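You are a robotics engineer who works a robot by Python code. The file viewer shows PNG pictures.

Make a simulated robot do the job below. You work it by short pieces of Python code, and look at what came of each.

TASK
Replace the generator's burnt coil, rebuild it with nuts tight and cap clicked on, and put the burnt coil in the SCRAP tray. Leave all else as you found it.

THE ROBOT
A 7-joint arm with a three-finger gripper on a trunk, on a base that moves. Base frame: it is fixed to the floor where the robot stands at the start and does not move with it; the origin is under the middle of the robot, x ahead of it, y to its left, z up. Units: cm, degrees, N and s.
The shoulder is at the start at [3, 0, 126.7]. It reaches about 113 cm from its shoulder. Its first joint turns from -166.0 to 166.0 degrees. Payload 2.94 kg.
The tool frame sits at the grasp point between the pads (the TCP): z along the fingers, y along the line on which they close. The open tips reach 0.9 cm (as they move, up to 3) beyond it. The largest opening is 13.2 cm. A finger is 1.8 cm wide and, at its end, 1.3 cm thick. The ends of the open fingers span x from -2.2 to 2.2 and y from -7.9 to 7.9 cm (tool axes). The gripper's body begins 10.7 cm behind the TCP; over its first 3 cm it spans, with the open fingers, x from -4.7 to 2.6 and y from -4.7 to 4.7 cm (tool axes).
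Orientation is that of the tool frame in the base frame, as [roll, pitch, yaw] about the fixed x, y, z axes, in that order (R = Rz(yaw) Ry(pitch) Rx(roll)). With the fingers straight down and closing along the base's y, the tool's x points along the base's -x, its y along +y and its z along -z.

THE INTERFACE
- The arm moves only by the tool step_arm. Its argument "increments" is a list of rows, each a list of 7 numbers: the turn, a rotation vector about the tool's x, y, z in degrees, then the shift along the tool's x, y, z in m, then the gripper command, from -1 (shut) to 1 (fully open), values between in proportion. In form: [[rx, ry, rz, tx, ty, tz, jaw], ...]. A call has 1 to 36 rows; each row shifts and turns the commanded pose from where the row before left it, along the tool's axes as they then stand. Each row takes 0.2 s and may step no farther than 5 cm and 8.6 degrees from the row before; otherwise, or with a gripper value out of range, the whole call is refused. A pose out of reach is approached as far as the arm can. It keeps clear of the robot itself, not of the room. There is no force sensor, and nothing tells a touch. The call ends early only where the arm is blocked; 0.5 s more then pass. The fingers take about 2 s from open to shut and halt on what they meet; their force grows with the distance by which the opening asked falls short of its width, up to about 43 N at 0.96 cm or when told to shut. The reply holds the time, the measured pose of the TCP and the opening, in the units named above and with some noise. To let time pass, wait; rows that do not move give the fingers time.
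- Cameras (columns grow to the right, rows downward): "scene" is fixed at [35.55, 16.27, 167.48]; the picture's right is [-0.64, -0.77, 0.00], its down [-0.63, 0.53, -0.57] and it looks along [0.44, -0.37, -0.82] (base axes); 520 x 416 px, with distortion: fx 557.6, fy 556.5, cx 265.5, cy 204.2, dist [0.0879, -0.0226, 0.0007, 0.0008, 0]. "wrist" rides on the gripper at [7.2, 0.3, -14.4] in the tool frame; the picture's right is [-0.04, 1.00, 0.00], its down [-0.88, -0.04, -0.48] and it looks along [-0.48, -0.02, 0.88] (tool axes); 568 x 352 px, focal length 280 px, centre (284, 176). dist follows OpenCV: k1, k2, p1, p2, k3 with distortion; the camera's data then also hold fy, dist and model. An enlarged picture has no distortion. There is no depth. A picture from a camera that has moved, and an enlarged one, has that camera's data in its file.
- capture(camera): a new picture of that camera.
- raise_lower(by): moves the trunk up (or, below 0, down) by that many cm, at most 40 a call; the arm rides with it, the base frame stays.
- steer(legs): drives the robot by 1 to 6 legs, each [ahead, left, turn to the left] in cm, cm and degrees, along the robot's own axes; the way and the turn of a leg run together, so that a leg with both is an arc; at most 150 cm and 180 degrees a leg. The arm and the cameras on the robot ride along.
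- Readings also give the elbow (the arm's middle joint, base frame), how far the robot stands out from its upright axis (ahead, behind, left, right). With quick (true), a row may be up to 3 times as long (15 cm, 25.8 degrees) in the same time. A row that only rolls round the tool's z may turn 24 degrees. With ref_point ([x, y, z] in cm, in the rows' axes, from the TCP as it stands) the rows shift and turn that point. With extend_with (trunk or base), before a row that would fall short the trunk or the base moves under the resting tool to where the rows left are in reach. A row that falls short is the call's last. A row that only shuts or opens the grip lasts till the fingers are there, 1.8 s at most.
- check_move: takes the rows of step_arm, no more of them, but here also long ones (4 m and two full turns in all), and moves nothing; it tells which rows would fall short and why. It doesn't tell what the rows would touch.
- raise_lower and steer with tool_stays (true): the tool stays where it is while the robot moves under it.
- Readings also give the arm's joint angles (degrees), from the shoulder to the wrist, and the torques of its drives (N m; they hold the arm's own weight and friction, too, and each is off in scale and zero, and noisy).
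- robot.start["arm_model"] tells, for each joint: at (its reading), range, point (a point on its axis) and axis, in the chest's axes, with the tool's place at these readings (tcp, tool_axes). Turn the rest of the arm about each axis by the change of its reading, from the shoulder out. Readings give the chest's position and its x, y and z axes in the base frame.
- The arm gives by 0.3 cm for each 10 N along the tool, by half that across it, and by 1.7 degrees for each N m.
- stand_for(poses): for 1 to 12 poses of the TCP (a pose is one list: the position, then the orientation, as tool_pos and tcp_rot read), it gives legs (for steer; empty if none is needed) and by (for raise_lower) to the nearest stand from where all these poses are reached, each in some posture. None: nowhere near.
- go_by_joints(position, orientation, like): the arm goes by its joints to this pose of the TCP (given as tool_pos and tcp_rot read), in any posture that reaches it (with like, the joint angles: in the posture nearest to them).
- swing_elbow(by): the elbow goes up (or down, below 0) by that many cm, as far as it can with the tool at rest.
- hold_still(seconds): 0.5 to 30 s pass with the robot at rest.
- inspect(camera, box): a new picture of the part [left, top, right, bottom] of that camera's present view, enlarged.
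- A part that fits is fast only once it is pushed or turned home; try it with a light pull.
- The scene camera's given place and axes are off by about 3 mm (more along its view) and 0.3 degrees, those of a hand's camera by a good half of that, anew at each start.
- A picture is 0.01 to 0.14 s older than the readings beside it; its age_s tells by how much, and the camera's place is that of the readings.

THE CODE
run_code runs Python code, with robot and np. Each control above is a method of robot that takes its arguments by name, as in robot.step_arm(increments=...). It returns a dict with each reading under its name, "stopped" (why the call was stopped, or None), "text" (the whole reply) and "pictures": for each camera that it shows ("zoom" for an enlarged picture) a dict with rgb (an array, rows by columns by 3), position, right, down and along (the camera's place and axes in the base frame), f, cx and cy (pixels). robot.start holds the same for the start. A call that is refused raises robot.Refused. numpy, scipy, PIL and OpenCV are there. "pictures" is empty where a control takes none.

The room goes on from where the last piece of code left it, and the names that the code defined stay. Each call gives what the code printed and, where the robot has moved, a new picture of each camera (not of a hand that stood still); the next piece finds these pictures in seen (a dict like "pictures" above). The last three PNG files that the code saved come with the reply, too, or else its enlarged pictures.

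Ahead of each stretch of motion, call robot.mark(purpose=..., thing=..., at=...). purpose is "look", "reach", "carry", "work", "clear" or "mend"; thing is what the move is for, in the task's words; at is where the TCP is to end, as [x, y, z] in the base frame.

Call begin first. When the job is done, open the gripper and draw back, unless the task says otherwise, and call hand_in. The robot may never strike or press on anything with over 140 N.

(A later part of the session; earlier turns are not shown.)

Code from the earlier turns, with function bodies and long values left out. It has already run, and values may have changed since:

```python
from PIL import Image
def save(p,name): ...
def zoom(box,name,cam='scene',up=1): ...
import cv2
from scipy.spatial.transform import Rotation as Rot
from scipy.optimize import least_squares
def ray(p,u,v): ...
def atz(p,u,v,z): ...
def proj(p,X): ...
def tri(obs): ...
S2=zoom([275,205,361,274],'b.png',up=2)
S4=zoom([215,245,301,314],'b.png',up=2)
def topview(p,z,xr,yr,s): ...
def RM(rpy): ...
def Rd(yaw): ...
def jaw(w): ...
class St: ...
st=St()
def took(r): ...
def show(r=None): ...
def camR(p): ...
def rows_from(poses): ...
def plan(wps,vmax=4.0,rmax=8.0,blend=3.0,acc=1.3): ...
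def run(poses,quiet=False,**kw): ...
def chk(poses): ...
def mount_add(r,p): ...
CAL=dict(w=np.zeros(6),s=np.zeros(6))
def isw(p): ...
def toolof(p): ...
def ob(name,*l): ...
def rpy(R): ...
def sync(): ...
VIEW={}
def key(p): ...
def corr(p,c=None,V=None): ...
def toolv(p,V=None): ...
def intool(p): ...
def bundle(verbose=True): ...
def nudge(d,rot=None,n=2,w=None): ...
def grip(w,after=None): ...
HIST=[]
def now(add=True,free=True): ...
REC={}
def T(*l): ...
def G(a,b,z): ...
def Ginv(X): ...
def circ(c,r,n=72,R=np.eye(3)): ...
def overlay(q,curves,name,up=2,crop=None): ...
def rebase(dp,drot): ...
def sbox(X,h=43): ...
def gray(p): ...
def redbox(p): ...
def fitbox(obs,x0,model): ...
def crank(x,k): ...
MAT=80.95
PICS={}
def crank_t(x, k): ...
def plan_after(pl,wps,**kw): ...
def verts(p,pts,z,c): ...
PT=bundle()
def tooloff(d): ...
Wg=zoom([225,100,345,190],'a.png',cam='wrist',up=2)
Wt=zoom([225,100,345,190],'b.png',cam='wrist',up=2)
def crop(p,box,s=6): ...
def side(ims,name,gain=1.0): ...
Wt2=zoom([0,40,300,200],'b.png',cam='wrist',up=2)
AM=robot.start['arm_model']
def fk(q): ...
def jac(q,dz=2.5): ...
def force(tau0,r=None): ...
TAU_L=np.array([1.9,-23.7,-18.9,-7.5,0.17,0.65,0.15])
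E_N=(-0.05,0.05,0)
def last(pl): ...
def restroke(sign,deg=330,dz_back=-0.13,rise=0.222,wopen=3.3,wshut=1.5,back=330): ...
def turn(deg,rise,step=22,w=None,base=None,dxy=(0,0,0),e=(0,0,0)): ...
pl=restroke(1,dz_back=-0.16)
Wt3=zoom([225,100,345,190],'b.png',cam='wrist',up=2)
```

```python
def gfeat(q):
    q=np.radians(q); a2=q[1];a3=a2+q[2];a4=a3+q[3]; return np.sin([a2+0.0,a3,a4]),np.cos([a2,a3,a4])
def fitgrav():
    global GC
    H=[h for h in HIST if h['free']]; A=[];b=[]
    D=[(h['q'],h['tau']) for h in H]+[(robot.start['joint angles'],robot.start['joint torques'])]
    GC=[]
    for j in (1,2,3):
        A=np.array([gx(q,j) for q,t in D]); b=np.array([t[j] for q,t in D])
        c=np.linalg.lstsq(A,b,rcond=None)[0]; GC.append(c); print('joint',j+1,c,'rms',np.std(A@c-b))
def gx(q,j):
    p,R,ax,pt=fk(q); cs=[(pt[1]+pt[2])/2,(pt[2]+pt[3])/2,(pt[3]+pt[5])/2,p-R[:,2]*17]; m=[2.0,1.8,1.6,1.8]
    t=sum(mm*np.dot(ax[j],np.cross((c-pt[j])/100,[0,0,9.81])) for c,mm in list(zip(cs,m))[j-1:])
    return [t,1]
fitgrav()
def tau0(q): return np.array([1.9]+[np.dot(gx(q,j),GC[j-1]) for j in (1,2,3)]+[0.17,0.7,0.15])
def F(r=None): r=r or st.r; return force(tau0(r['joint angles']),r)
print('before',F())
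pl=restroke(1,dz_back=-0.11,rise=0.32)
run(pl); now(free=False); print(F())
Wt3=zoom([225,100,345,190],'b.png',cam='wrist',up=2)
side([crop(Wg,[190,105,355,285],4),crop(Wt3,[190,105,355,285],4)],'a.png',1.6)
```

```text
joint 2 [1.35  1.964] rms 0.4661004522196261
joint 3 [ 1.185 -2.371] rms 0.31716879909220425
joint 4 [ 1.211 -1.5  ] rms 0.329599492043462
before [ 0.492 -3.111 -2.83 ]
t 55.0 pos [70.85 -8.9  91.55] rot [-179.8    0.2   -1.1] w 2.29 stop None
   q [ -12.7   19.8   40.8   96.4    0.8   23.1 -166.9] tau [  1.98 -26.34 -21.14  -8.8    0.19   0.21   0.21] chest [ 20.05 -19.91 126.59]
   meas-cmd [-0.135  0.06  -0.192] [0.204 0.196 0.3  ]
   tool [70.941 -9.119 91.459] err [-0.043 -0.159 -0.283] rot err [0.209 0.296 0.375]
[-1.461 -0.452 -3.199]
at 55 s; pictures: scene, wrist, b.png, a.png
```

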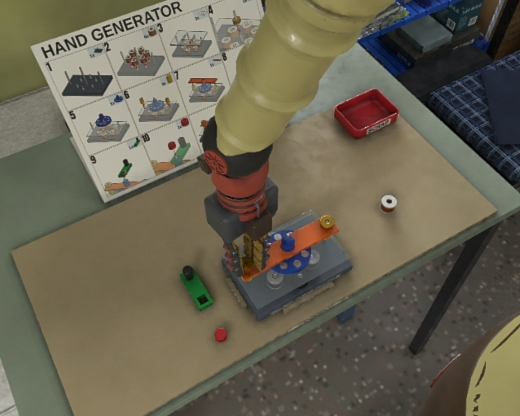

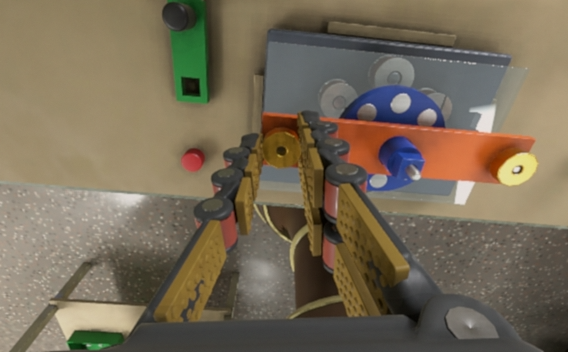

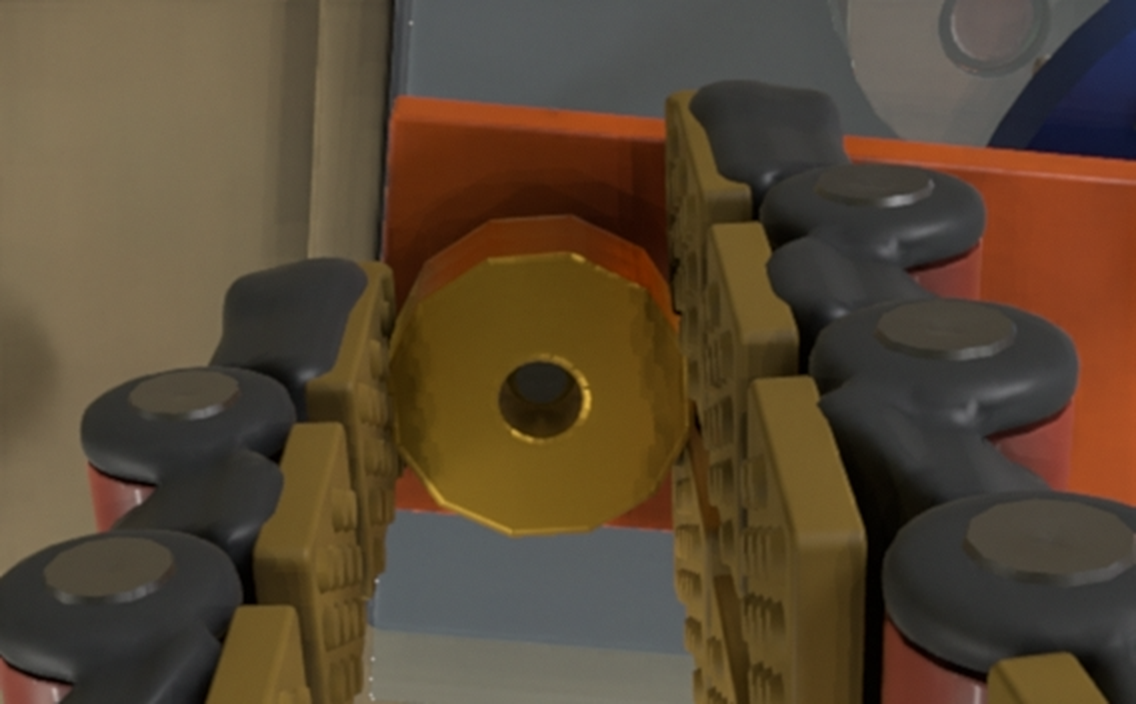

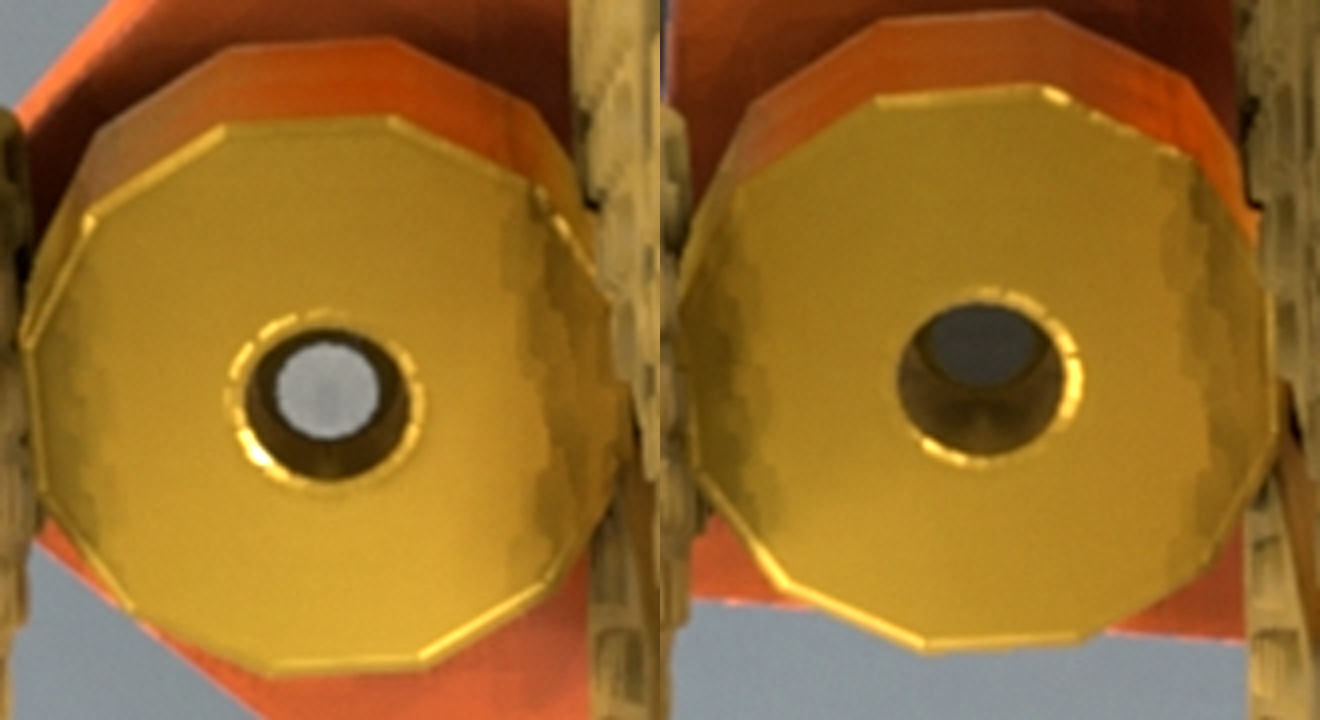

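```python
def zerr(): return ((st.p-st.cp)[2]+(st.tp-st.cp)[2])/2
ims=[]
for k in range(2):
    pl=restroke(1,dz_back=-0.24,rise=0.335)
    run(pl,quiet=True); now(free=False); print(F(),'zerr',zerr(),st.w)
    Wt3=robot.inspect(camera='wrist',box=[225,100,345,190])['pictures']['zoom']; ims.append(crop(Wt3,[190,45,355,285],3))
    if zerr()>-0.12: break
side(ims,'a.png',1.6)
```

```text
tool [70.956 -9.09  91.402] err [-0.029 -0.13  -0.435] rot err [0.192 0.242 0.269]
[-0.608  2.292 -6.239] zerr -0.38606016648427044 2.29
   tool [70.983 -8.97  91.654] err [-0.002 -0.01  -0.278] rot err [0.249 0.096 0.224]
[ 0.228  0.862 -0.228] zerr -0.17497939941654295 2.29
at 73 s; pictures: scene, wrist, a.png
```

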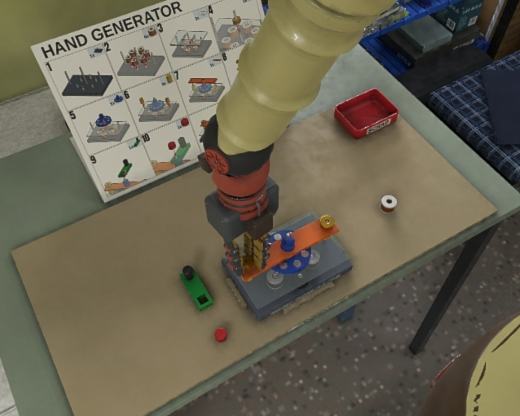

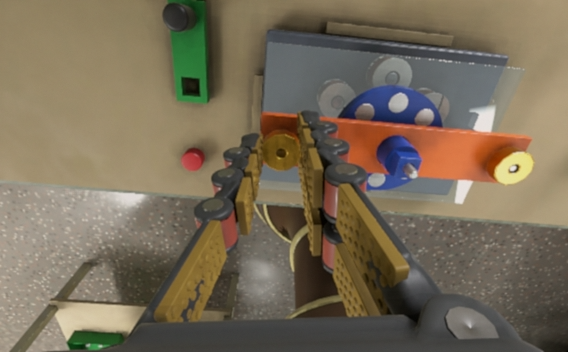

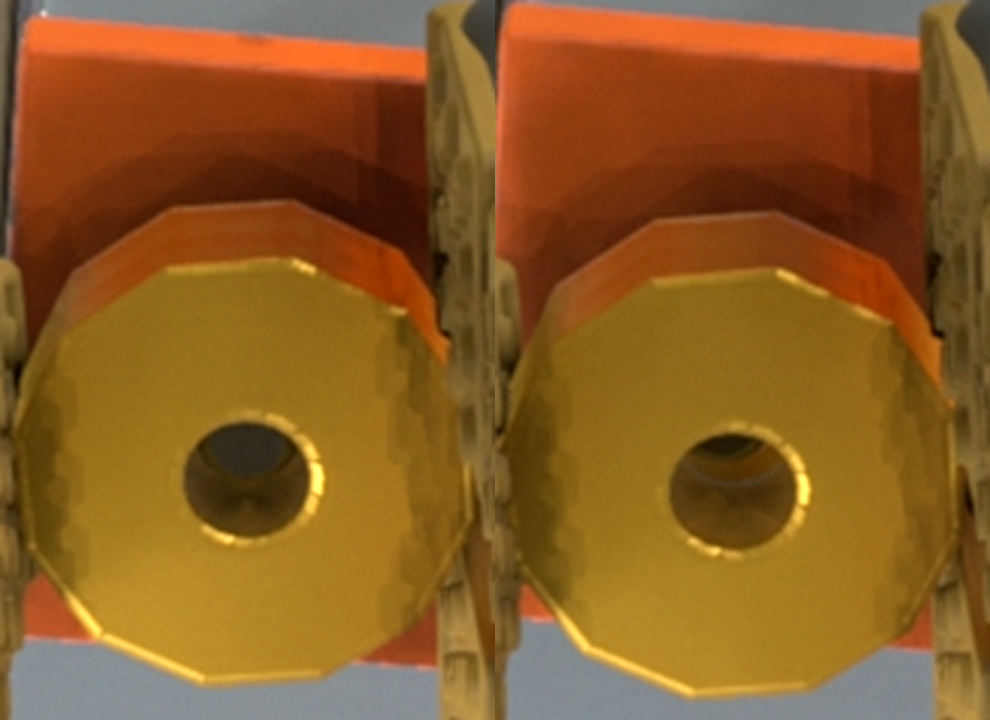

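```python
REC['nutL_free']=(st.cp.copy(),st.cR.copy())
tgt=G(-5,22.3,MAT+3.15)
robot.mark(purpose='carry',thing='left nut',at=list(tgt))
pl=plan([dict(p=st.cp+[0,0,1.3],v=0.6,b=0.2),dict(p=st.cp+[0,0,3.2],v=2,b=1.5),dict(p=G(-5,22.3,91.5),R=Rd(290),b=4),dict(p=tgt+[0,0,1.2],R=Rd(268.6),v=3),dict(p=tgt,v=0.6)],rmax=8.5); chk(pl)
print(np.array([[*Ginv(p[0]),rpy(p[1])[2]] for p in pl]))
run(pl); now(free=False); print(F())
PICS['nutL_dn']=zoom([225,100,345,190],'a.png',cam='wrist',up=2)
S8=zoom([215,235,301,304],'b.png',up=2)
```

```text
18 every row is in reach
[[  0.197   7.951  92.486  -1.4  ]
 [  0.197   7.951  93.074  -1.4  ]
 [  0.197   7.951  93.997  -1.4  ]
 [  0.001   8.491  94.952  -3.791]
 [ -0.5     9.876  94.645 -10.602]
 [ -1.131  11.618  94.204 -18.929]
 [ -1.763  13.361  93.763 -27.264]
 [ -2.394  15.105  93.321 -35.6  ]
 [ -3.025  16.848  92.88  -43.935]
 [ -3.657  18.591  92.439 -52.27 ]
 [ -4.264  20.268  91.941 -60.605]
 [ -4.702  21.476  91.05  -68.94 ]
 [ -4.974  22.227  89.331 -77.276]
 [ -5.     22.3    87.248 -84.676]
 [ -5.     22.3    85.864 -89.454]
 [ -5.     22.3    85.199 -91.4  ]
 [ -5.     22.3    84.61  -91.4  ]
 [ -5.     22.3    84.1   -91.4  ]]
t 77.4 pos [67.92  5.92 83.86] rot [179.8   0.2 -91.1] w 2.29 stop None
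   q [-29.6  30.2  42.5  87.5   1.1  19.4 -60.5] tau [  1.44 -27.2  -19.75  -6.68   0.03   0.77   0.31] chest [ 20.11 -19.67 126.49]
   meas-cmd [-0.231 -0.116 -0.24 ] [0.204 0.196 0.3  ]
   tool [67.9    5.833 83.928] err [-0.251 -0.203 -0.172] rot err [0.155 0.258 0.321]
[-0.265  1.209 -1.781]
at 77 s; pictures: scene, wrist, a.png, b.png
```

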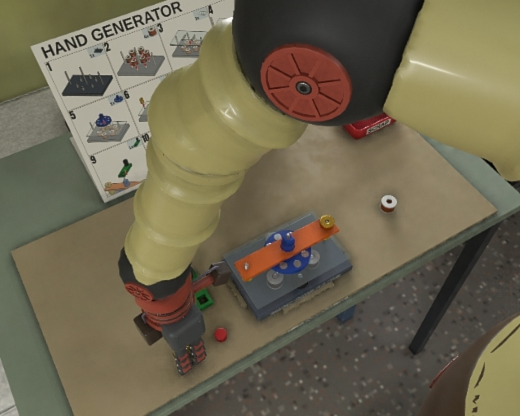

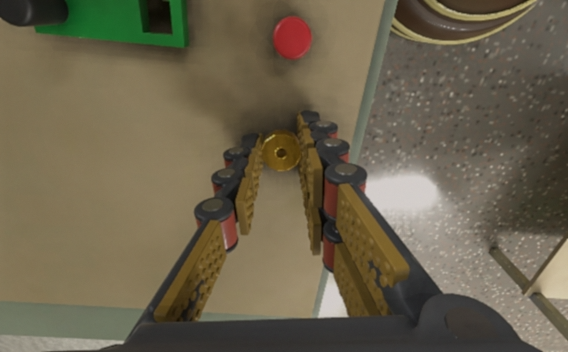

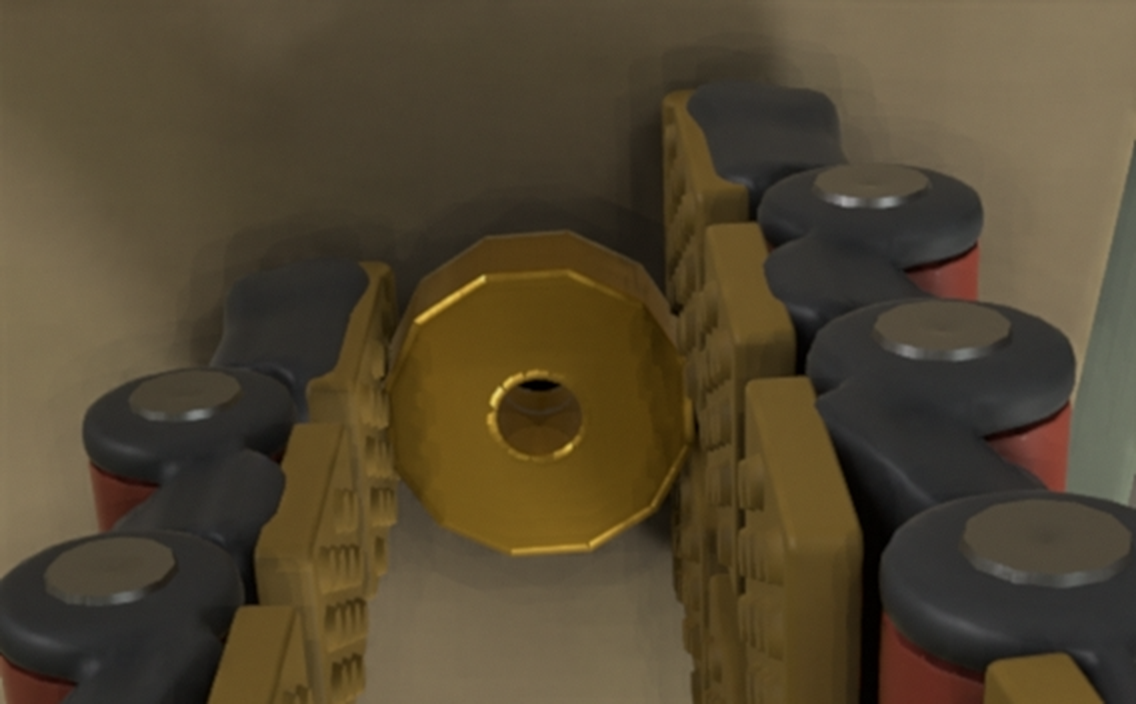

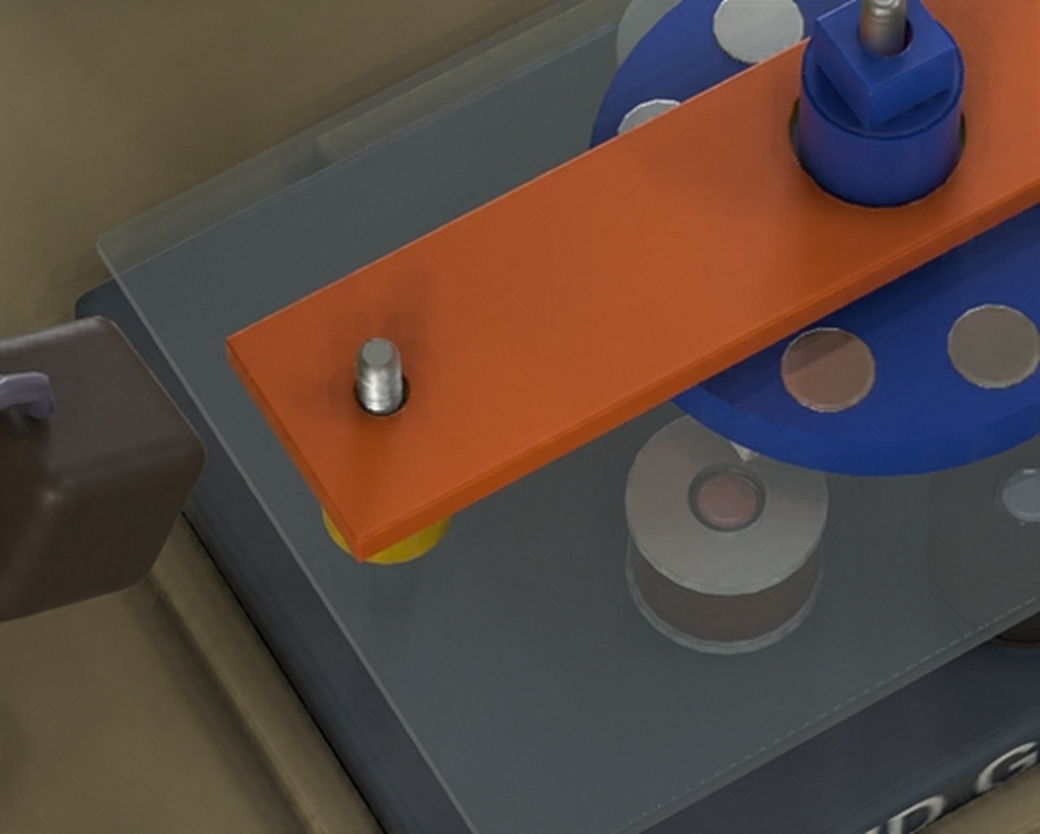

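```python
REC['nutL_off']=(st.cp.copy(),st.cR.copy())
robot.mark(purpose='clear',thing='left nut',at=list(st.cp+[0,0,4]))
run(grip(3.5),quiet=True); now(); print(F())
PICS['nutL_rel']=zoom([225,100,345,190],'a.png',cam='wrist',up=2)
NR=np.array([*PT['nutR'][:2],0])
robot.mark(purpose='reach',thing='right nut',at=list(NR+[0,0,91.2]))
pl=plan([dict(p=st.cp+[0,0,4.0],b=2),dict(p=G(-4,15,96),R=Rd(230),b=5),dict(p=G(-0.5,-4,97.2),R=Rd(150),b=4),dict(p=NR+[0,0,95],R=Rd(127),b=1.5),dict(p=NR+[0,0,92.8],R=Rd(123.5),v=1.5)],rmax=8.5); chk(pl)
print(np.array([[*Ginv(p[0]),rpy(p[1])[2]] for p in pl]))
run(pl); now()
Wm=zoom([225,85,345,175],'b.png',cam='wrist',up=2)
Wm2=zoom([230,100,568,310],'c.png',cam='wrist',up=2)
```

```text
tool [67.968  5.924 83.894] err [-0.183 -0.111 -0.206] rot err [0.123 0.244 0.288]
[-0.162  0.753 -0.301]
22 every row is in reach
[[  -5.      22.3     85.008  -91.4  ]
 [  -4.986   22.201   87.143  -91.4  ]
 [  -4.859   21.269   89.184  -96.738]
 [  -4.647   19.725   90.886 -105.015]
 [  -4.432   18.158   92.577 -113.292]
 [  -4.188   16.488   94.041 -121.569]
 [  -3.896   14.654   95.146 -129.846]
 [  -3.604   12.93    95.814 -138.123]
 [  -3.278   11.089   96.21  -146.4  ]
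 [  -2.92     9.139   96.37  -154.676]
 [  -2.558    7.174   96.494 -162.953]
 [  -2.196    5.208   96.618 -171.23 ]
 [  -1.834    3.242   96.743 -179.507]
 [  -1.472    1.276   96.867  172.216]
 [  -1.11    -0.69    96.991  163.939]
 [  -0.752   -2.646   97.071  155.662]
 [  -0.458   -4.386   96.765  147.385]
 [  -0.245   -5.779   96.157  139.108]
 [  -0.077   -6.954   95.464  131.88 ]
 [   0.001   -7.499   94.899  127.257]
 [   0.038   -7.756   93.562  124.713]
 [   0.038   -7.756   92.8    123.5  ]]
t 83.2 pos [ 68.2  -24.59  92.73] rot [179.8  -0.2 123.5] w 3.49 stop None
   q [  5.9  16.3  40.  103.4   1.4  20.   49.3] tau [  1.27 -21.61 -18.49  -7.     0.07   0.69   0.12] chest [ 20.07 -19.94 126.68]
   meas-cmd [-0.114 -0.15  -0.07 ] [ 0.277 -0.056 -0.   ]
   tool [ 68.26  -24.463  92.506] err [-0.054 -0.024 -0.294] rot err [ 0.435 -0.027  0.051]
at 83 s; pictures: scene, wrist, a.png, b.png, c.png
```

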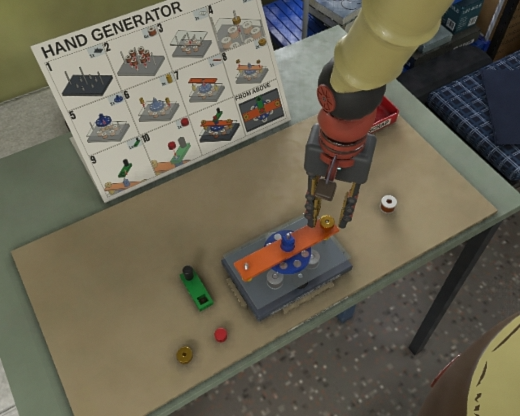

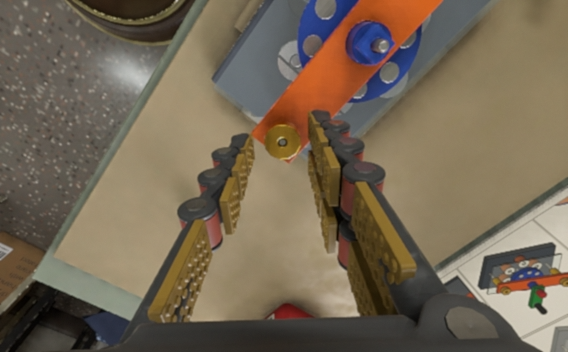

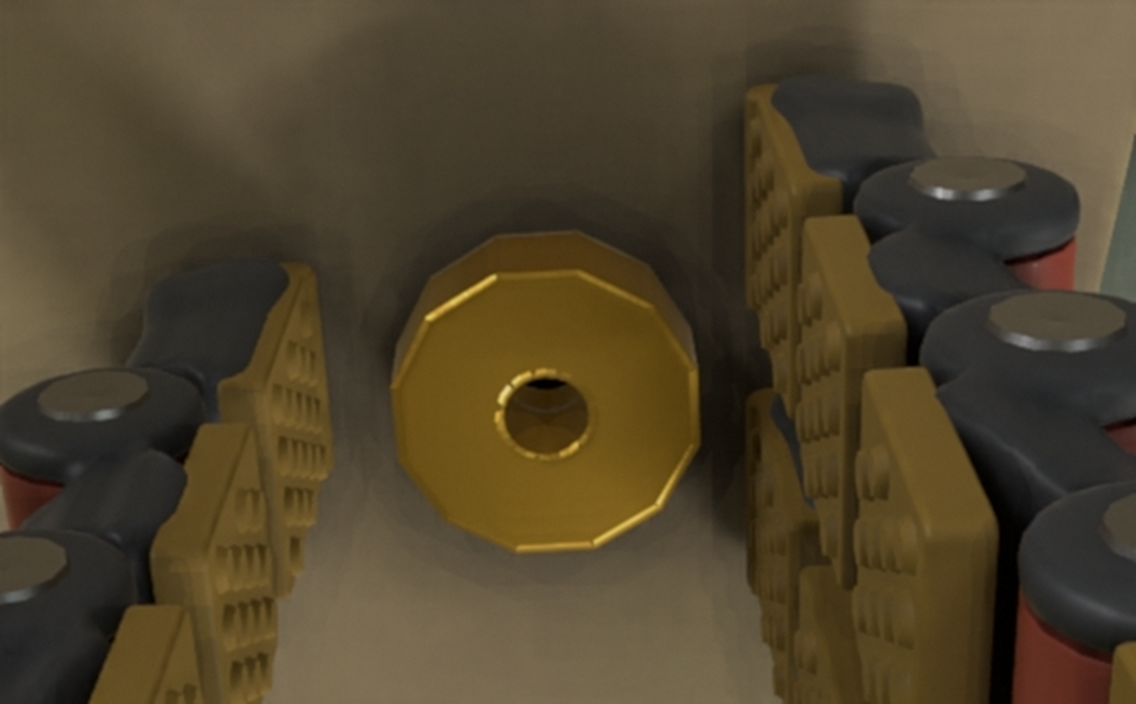

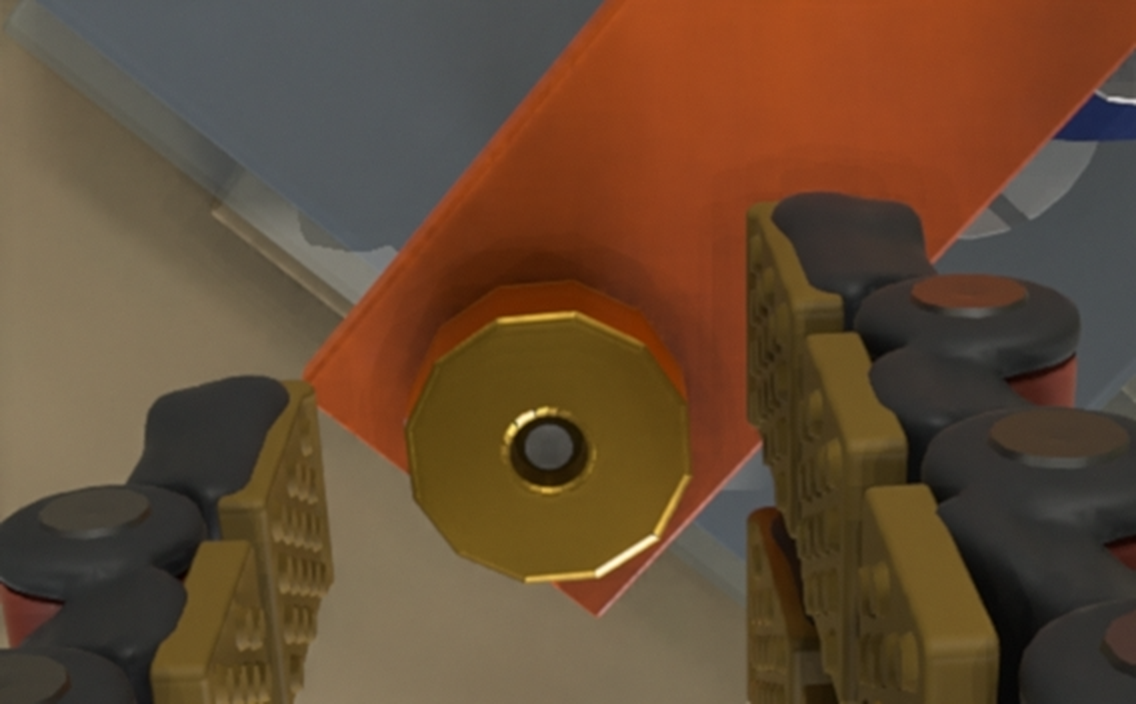

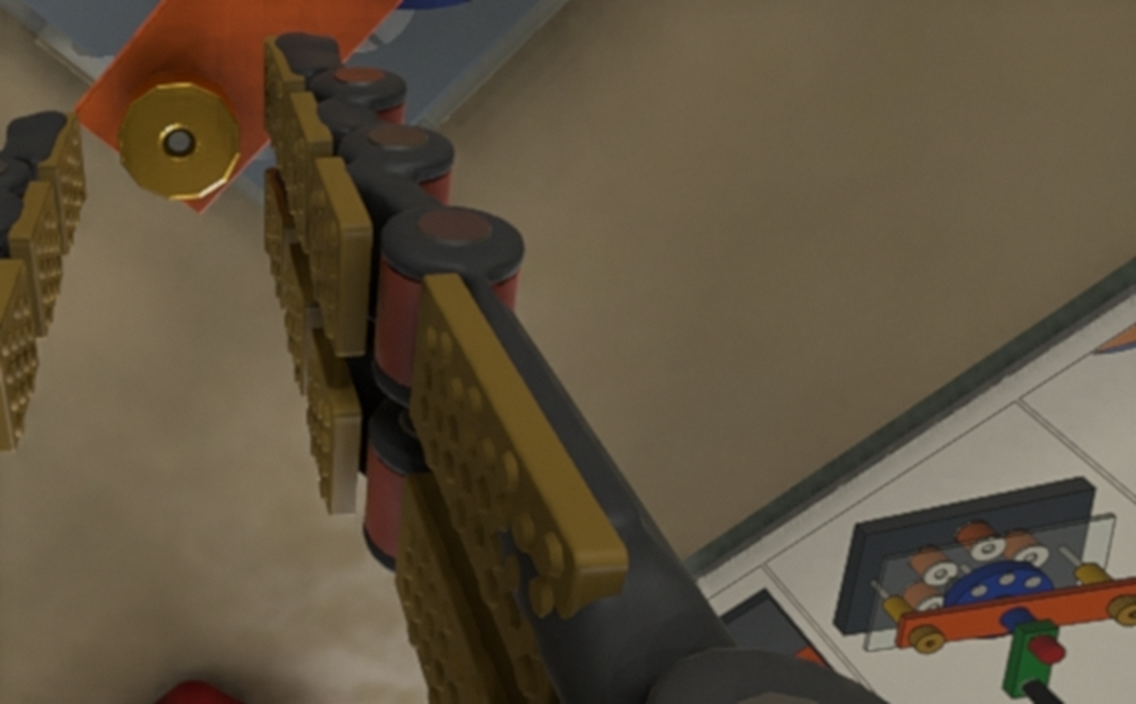

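```python
Wm3=zoom([270,0,420,100],'a.png',cam='wrist',up=2)
q=intool(Wm); print([atz(q,549/2,450/2,z) for z in (3.3,3.4,3.5)])
def polyfit(p,pts,r=None,z0=2.0):
    """12-gon in the tool frame from clicked top vertices (2x px), in order"""
    q=intool(p); pts=np.array(pts)/2
    X=np.array([atz(q,u,v,z0) for u,v in pts]); m=X.mean(0); a0=np.arctan2(*(X[0]-m)[[1,0]]); sg=np.sign(np.cross(X[0]-m,X[1]-m)[2])
    def res(x):
        a=x[3]+sg*np.arange(12)*np.pi/6; rr=r or x[2]; z=x[2] if r else z0
        return (proj(q,np.stack([x[0]+rr*np.cos(a),x[1]+rr*np.sin(a),0*a+z],1))-pts).ravel()
    s=least_squares(res,[m[0],m[1],z0 if r else 1.25,a0]); return s.x[:3],np.degrees(s.x[3])%30,np.abs(s.fun).max()
print(polyfit(Wm,[(497,315),(578,312),(646,344),(688,403),(692,476),(660,541),(598,578),(524,581),(456,553),(413,497),(406,425),(436,357)],z0=3.4))
print(polyfit(PICS['nutL_rel'],[(497,271),(580,269),(652,302),(697,366),(701,442),(665,508),(596,548),(516,550),(443,520),(398,459),(391,386),(425,317)],z0=1.75))
```

```text
[array([0.102, 0.127, 3.3  ]), array([0.062, 0.126, 3.4  ]), array([0.021, 0.124, 3.5  ])]
(array([0.055, 0.13 , 1.261]), np.float64(13.052076986823995), np.float64(1.413826393303225))
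(array([0.035, 0.103, 1.25 ]), np.float64(13.946109545936693), np.float64(1.1980260943645362))
at 83 s; pictures: a.png
```

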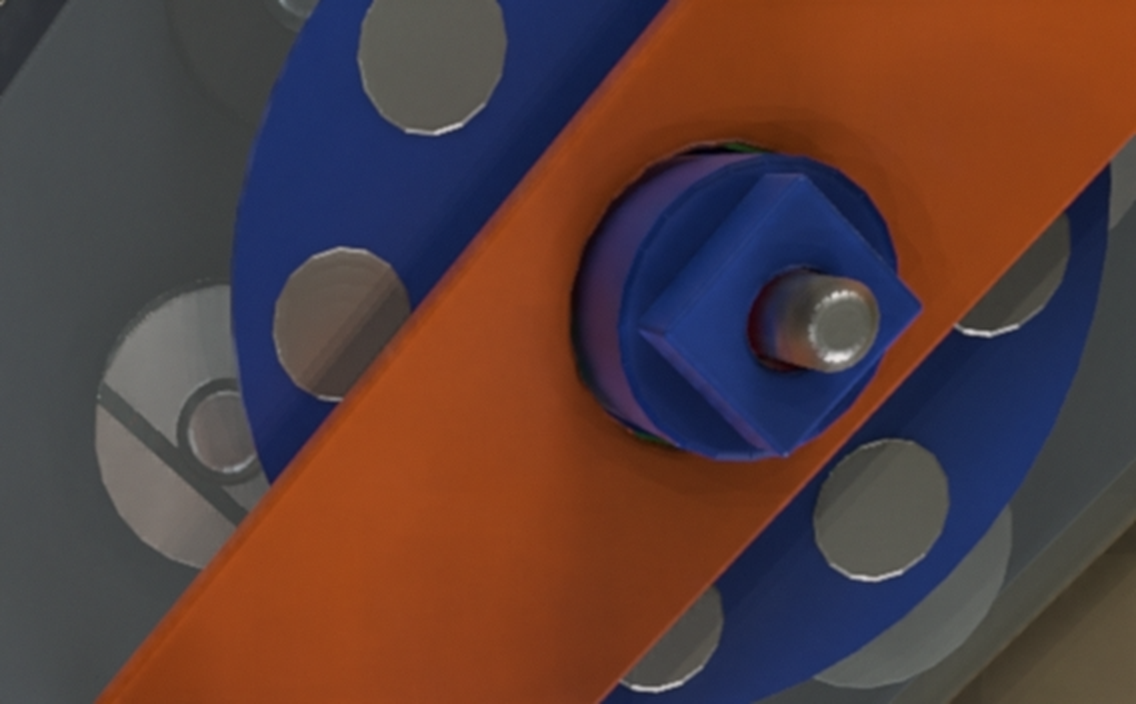

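```python
ob('nutR',(Wm,549,450)); ob('brRB',(Wm,598,617)); ob('shaft',(Wm3,842,324),(Wt2,519,433)); ob('mag',(Wm3,433,55),(Wt2,643,160)); ob('nutR',(Wt2,53,281)); ob('pegF',(Wt2,692,75)); ob('magL',(Wt2,768,238)); ob('pegFL',(Wt2,877,234)); ob('brRF',(Wt2,5,131))
PT=bundle(False)
for n in ['nutL','nutR','brLF','spare','shaft','plLF','pegF','mag']: print(n,PT[n])
print(CAL,VIEW[key(Wm)])
pt,Rt=toolv(Wm); nt=Rt.T@(PT['nutR']-pt); print(pt,'nut in tool',nt)
q=intool(Wm); nt=atz(q,549/2,450/2,nt[2]); print(nt)
d=nt-[0.0,0.05,1.93]
run(plan([dict(p=tooloff([d[0],d[1],0.6]),v=0.8,b=0.3),dict(p=tooloff(d),v=0.7,R=Rd(121.8))]),quiet=True)
run(grip(1.2)); now(free=False); print(F())
Wg2=zoom([225,100,345,190],'a.png',cam='wrist',up=2)
REC['nutR_on']=(st.cp.copy(),st.cR.copy())
robot.mark(purpose='work',thing='right nut',at=list(st.cp+[0,0,.4]))
run(turn(216,0.06,step=23.4,e=E_N)); now(free=False); print(F())
Wt3=zoom([225,100,345,190],'b.png',cam='wrist',up=2)
```

```text
nutL [70.795 -9.005 89.307]
nutR [ 68.31  -24.425  89.314]
brLF [69.298 -7.374 88.008]
spare [ 66.882 -39.468  83.046]
shaft [ 69.543 -16.688  91.654]
plLF [65.291 -6.691 84.821]
pegF [ 65.413 -16.051  84.285]
mag [ 66.61  -16.257  86.635]
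{'w': array([ 0.126, -0.048,  0.335, -0.213,  0.346,  0.12 ]), 's': array([ 0.032,  0.164,  0.037,  0.137, -0.196,  0.017])} [-0.006 -0.103  0.164  0.033  0.014 -0.111]
[ 68.254 -24.566  92.669] nut in tool [0.065 0.109 3.357]
[0.076 0.125 3.357]
t 85.6 pos [ 68.16 -24.32  91.12] rot [180.   -0.3 121.9] w 2.38 stop None
   q [  5.7  18.1  40.7 102.4   1.   18.9  51.6] tau [  1.19 -21.54 -18.12  -6.78   0.26   0.71   0.19] chest [ 20.1  -19.94 126.67]
   meas-cmd [-0.175  0.014 -0.253] [0.255 0.158 0.1  ]
   tool [ 68.38  -24.401  90.913] err [ 0.045 -0.067 -0.46 ] rot err [0.314 0.204 0.064]
[-0.086 -1.004  0.382]
t 88.5 pos [ 68.38 -24.39  91.11] rot [-179.9   -0.2  -21.6] w 2.32 stop None
   q [   5.6   17.9   40.7  102.7    0.4   18.2 -164.4] tau [  1.42 -23.24 -17.41  -5.69   0.11   1.42   0.29] chest [ 20.19 -19.97 126.49]
   meas-cmd [-0.089 -0.067 -0.323] [ 0.018 -0.223  0.6  ]
   tool [ 68.468 -24.353  91.2  ] err [-0.001 -0.03  -0.233] rot err [ 0.085 -0.214  0.594]
[ 2.608  0.22  -3.445]
at 89 s; pictures: scene, wrist, a.png, b.png
```

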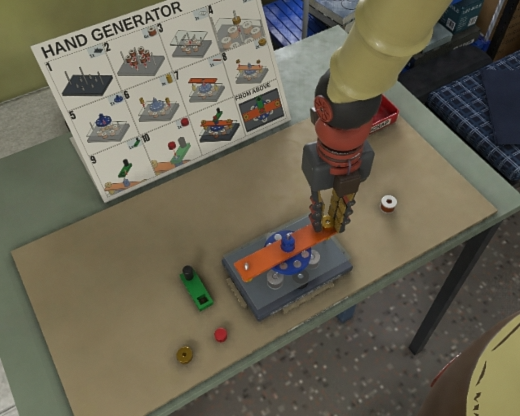

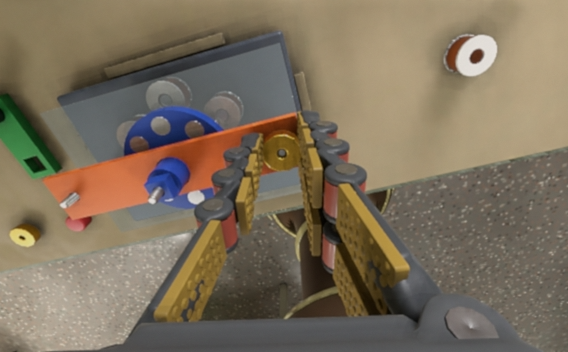

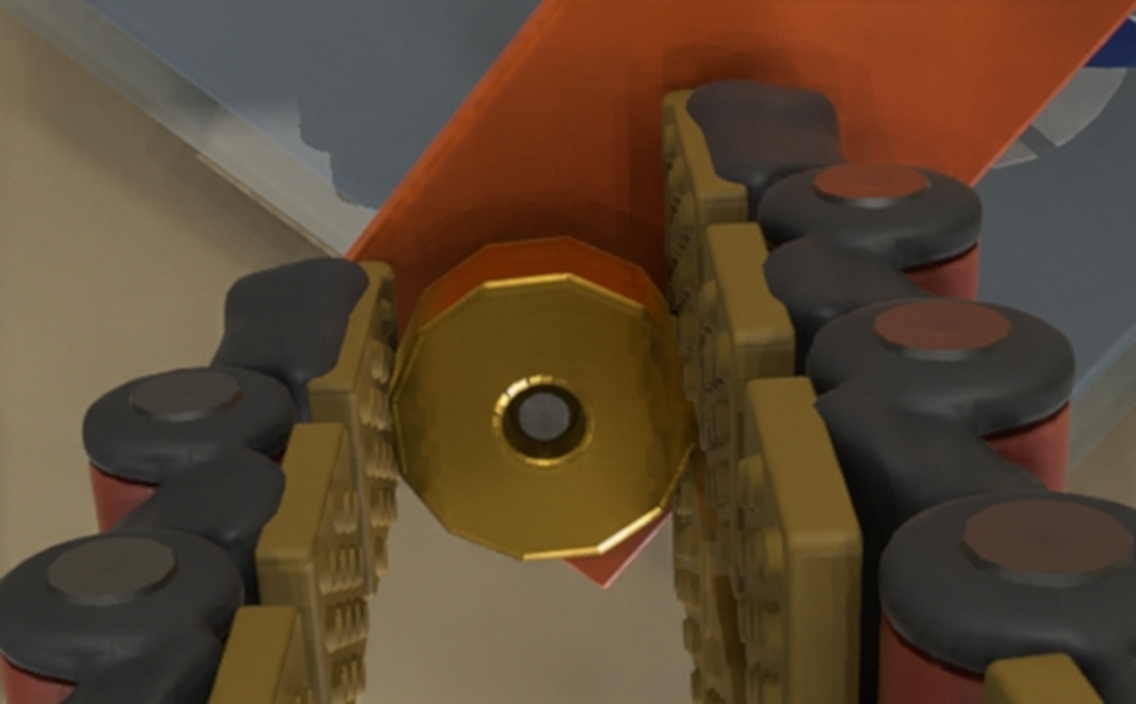

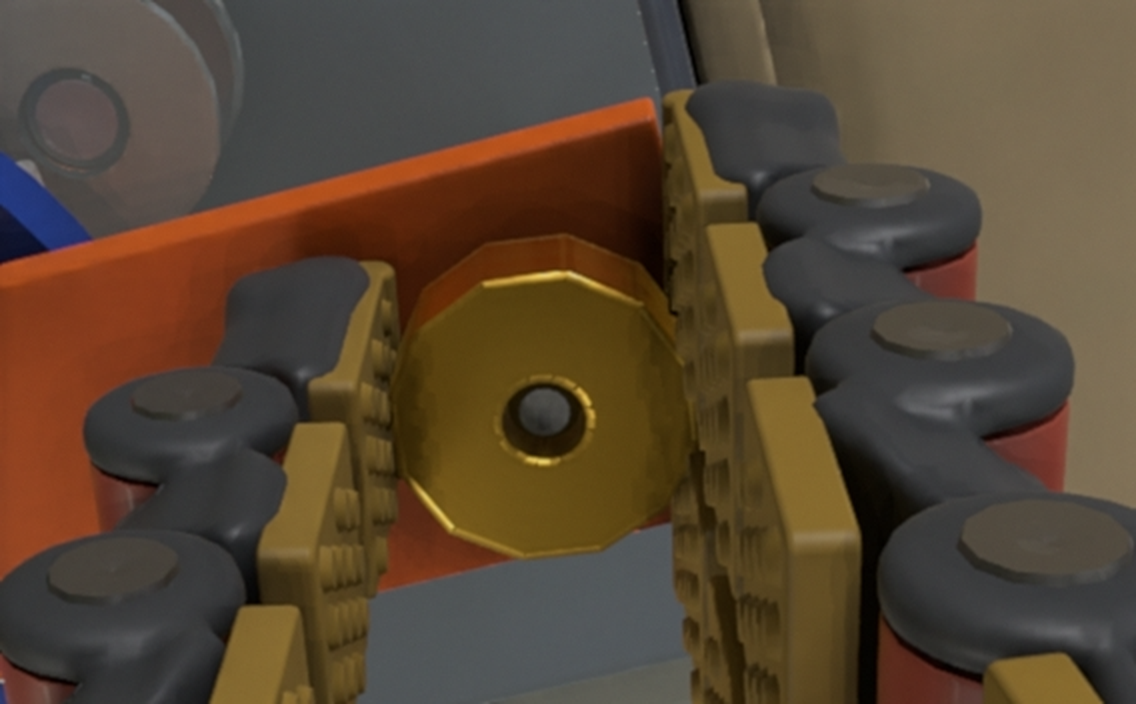

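```python
def rebase(dp,drot=(0,0,0)):
    dR=Rot.from_rotvec(drot,degrees=True).as_matrix(); st.cp=st.cp+dp; st.cR=dR@st.cR
    for k in REC: REC[k]=(REC[k][0]+dp,dR@REC[k][1]) if k in ('nutL_off','nutL_free','nutR_on') else REC[k]
rebase(np.array([-0.03,-0.03,-0.25]),(0.2,0.05,0.25))
ims=[]
for k in range(4):
    pl=restroke(1,dz_back=0,rise=0.095 if k<3 else 0.4,back=326.3 if k==0 else 330,deg=326.3 if k==0 else 330) if k!=1 else restroke(1,dz_back=0,rise=0.095,back=326.3,deg=330)
    if k==0: pl=restroke(1,dz_back=0,rise=0.095,back=326.3,deg=328)
    else: pl=restroke(1,dz_back=0,rise=0.095 if k<3 else 0.4)
    run(pl,quiet=True); now(free=False); print(F(),'zerr',zerr(),st.w,st.r['joint angles'])
    Wt3=robot.inspect(camera='wrist',box=[225,100,345,190])['pictures']['zoom']; ims.append(crop(Wt3,[190,45,355,295],2))
    if np.abs(F()).max()>10: break
side(ims,'a.png',1.6)
```

```text
tool [ 68.441 -24.398  91.249] err [ 0.003 -0.047 -0.029] rot err [ 0.013 -0.06   0.173]
[-1.153  1.15  -0.437] zerr 0.011093645179578004 2.32 [5.7, 16.6, 42.8, 101.0, 0.5, 19.5, -166.1]
   tool [ 68.289 -24.454  91.41 ] err [-0.149 -0.103  0.036] rot err [ 0.169  0.308 -0.039]
[-3.207  0.679 -0.291] zerr 0.04139860187373756 2.32 [5.8, 17.4, 41.3, 101.8, 1.2, 19.5, -166.6]
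   tool [ 68.356 -24.427  91.531] err [-0.082 -0.076  0.062] rot err [-0.049  0.236 -0.23 ]
[ 0.073  1.918 -0.301] zerr 0.02182470074819065 2.32 [5.6, 16.4, 42.7, 101.0, 0.5, 19.9, -165.7]
   tool [ 68.475 -24.455  91.995] err [ 0.037 -0.104  0.127] rot err [ 0.184 -0.081 -0.001]
[ 1.03  -1.312 -0.896] zerr 0.14909610755228186 2.32 [5.7, 16.1, 41.9, 101.9, 1.1, 20.0, -166.5]
at 124 s; pictures: scene, wrist, a.png
```

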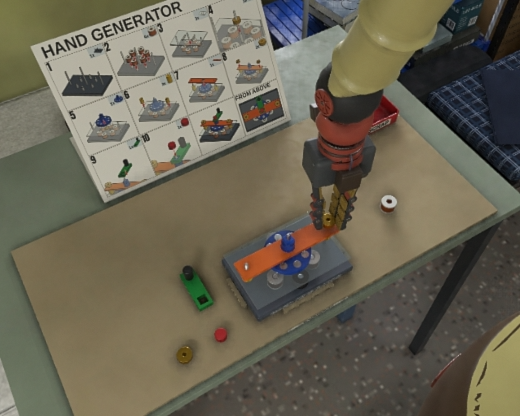

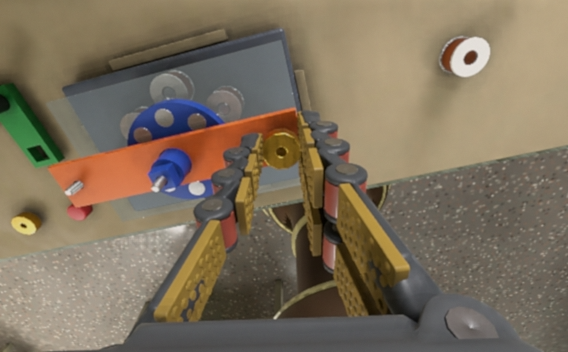

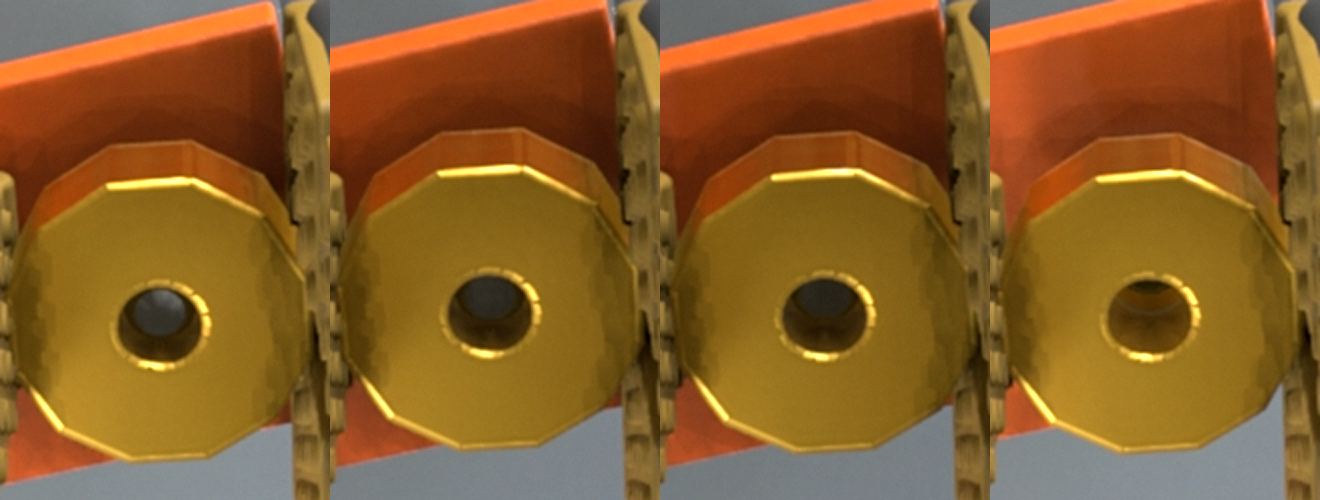

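```python
REC['nutR_free']=(st.cp.copy(),st.cR.copy())
tgt=G(-5,-15.8,84.0)
robot.mark(purpose='carry',thing='right nut',at=list(tgt))
pl=plan([dict(p=st.cp+[0,0,1.2],v=0.6,b=0.2),dict(p=st.cp+[0,0,2.8],v=2,b=1.5),dict(p=G(-5,-15.8,91.5),R=Rd(305),b=4),dict(p=tgt+[0,0,1.2],R=Rd(290),v=3),dict(p=tgt,v=0.6)],rmax=8.5); chk(pl)
run(pl); now(free=False); print(F())
PICS['nutR_dn']=zoom([225,100,345,190],'a.png',cam='wrist',up=1)
S9=zoom([275,195,361,264],'b.png',up=2)
REC['nutR_off']=(st.cp.copy(),st.cR.copy())
robot.mark(purpose='clear',thing='right nut',at=list(st.cp+[0,0,4]))
run(grip(3.5),quiet=True); now(); print(F())
PICS['nutR_rel']=zoom([225,100,345,190],'c.png',cam='wrist',up=1)
```

```text
13 every row is in reach
t 127.7 pos [ 62.01 -31.6   84.19] rot [179.9  -0.1 -69.9] w 2.32 stop None
   q [  16.4   23.    45.1  104.2   -0.9    7.5 -125.5] tau [  1.62 -21.6  -16.75  -3.8    0.19   0.62   0.12] chest [ 20.13 -20.08 126.44]
   meas-cmd [-0.044 -0.026  0.19 ] [-0.128  0.06   0.1  ]
   tool [ 62.004 -31.732  84.314] err [-0.05  -0.158  0.314] rot err [-0.156  0.072  0.05 ]
[-0.233 -0.595 -0.28 ]
   tool [ 61.915 -31.632  84.139] err [-0.139 -0.058  0.139] rot err [ 0.267 -0.087 -0.045]
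[ 1.024  1.374 -0.228]
at 129 s; pictures: scene, wrist, a.png, b.png, c.png
```

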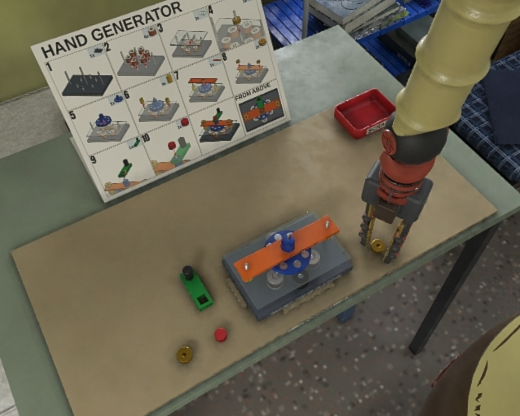

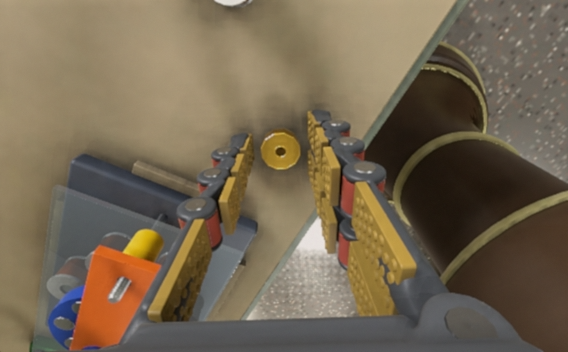

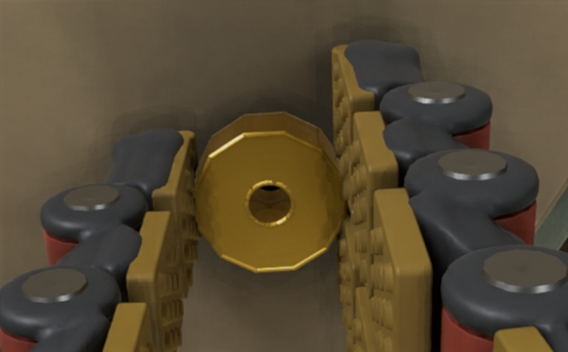

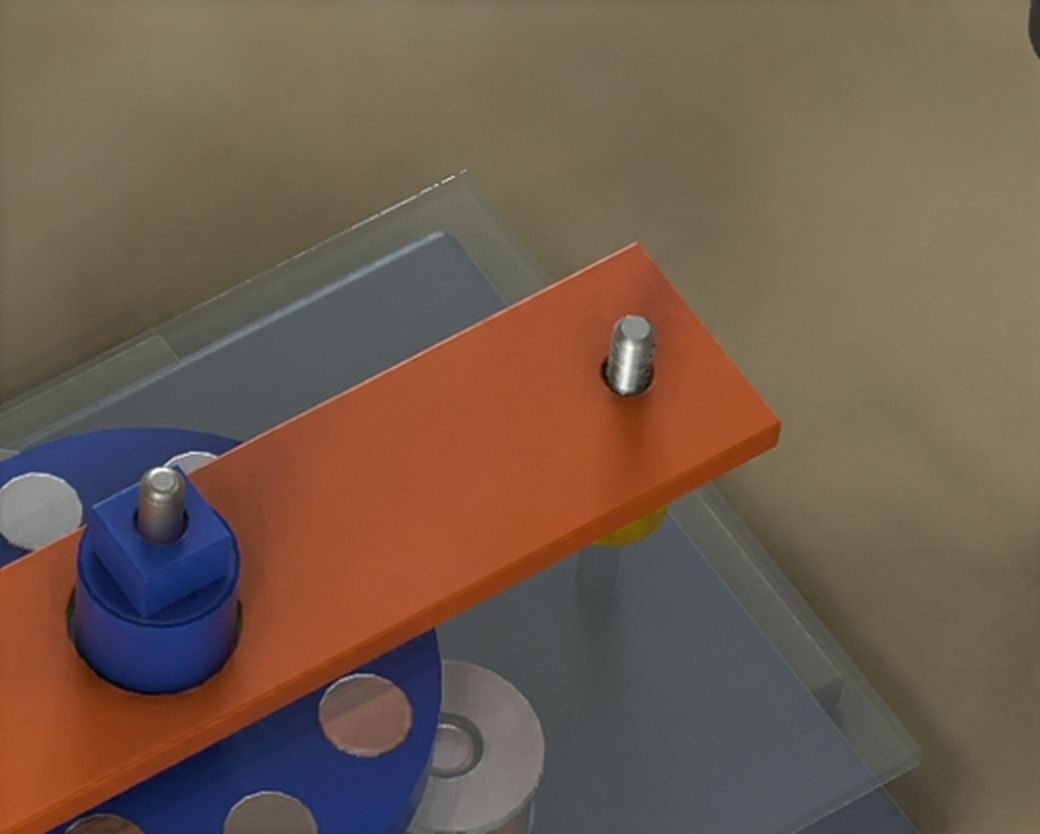

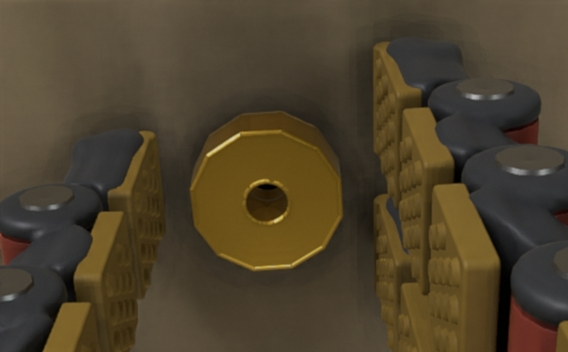

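```python
Wq=zoom([30,170,230,345],'a.png',cam='wrist',up=2)
S2b=zoom([275,205,361,274],'b.png',up=1); S4b=zoom([215,245,301,314],'c.png',up=1)
def shift(p1,p2,box):
    a=gray(p1)[box[1]:box[3],box[0]:box[2]]; b=gray(p2)[box[1]:box[3],box[0]:box[2]]
    M=np.eye(2,3,dtype=np.float32); a=cv2.GaussianBlur(a,(0,0),1);b=cv2.GaussianBlur(b,(0,0),1)
    c,M=cv2.findTransformECC(a,b,M,cv2.MOTION_TRANSLATION,(3,100,1e-6)); return M[:,2],round(c,3)
print('base R corner',shift(S2,S2b,[420,330,490,400]),'base LB',shift(S4,S4b,[20,50,80,130]),'coil',shift(S4,S4b,[300,170,420,280]),'rail',shift(S4,S4b,[55,190,110,260]))
Wq2=zoom([70,215,175,320],'b.png',cam='wrist',up=2)
```

```text
base R corner (array([2.811, 1.764], dtype=float32), 0.944) base LB (array([0.783, 0.928], dtype=float32), 0.993) coil (array([0.73 , 1.651], dtype=float32), 0.996) rail (array([ 0.359, -0.185], dtype=float32), 0.983)
at 129 s; pictures: a.png, c.png, b.png
```

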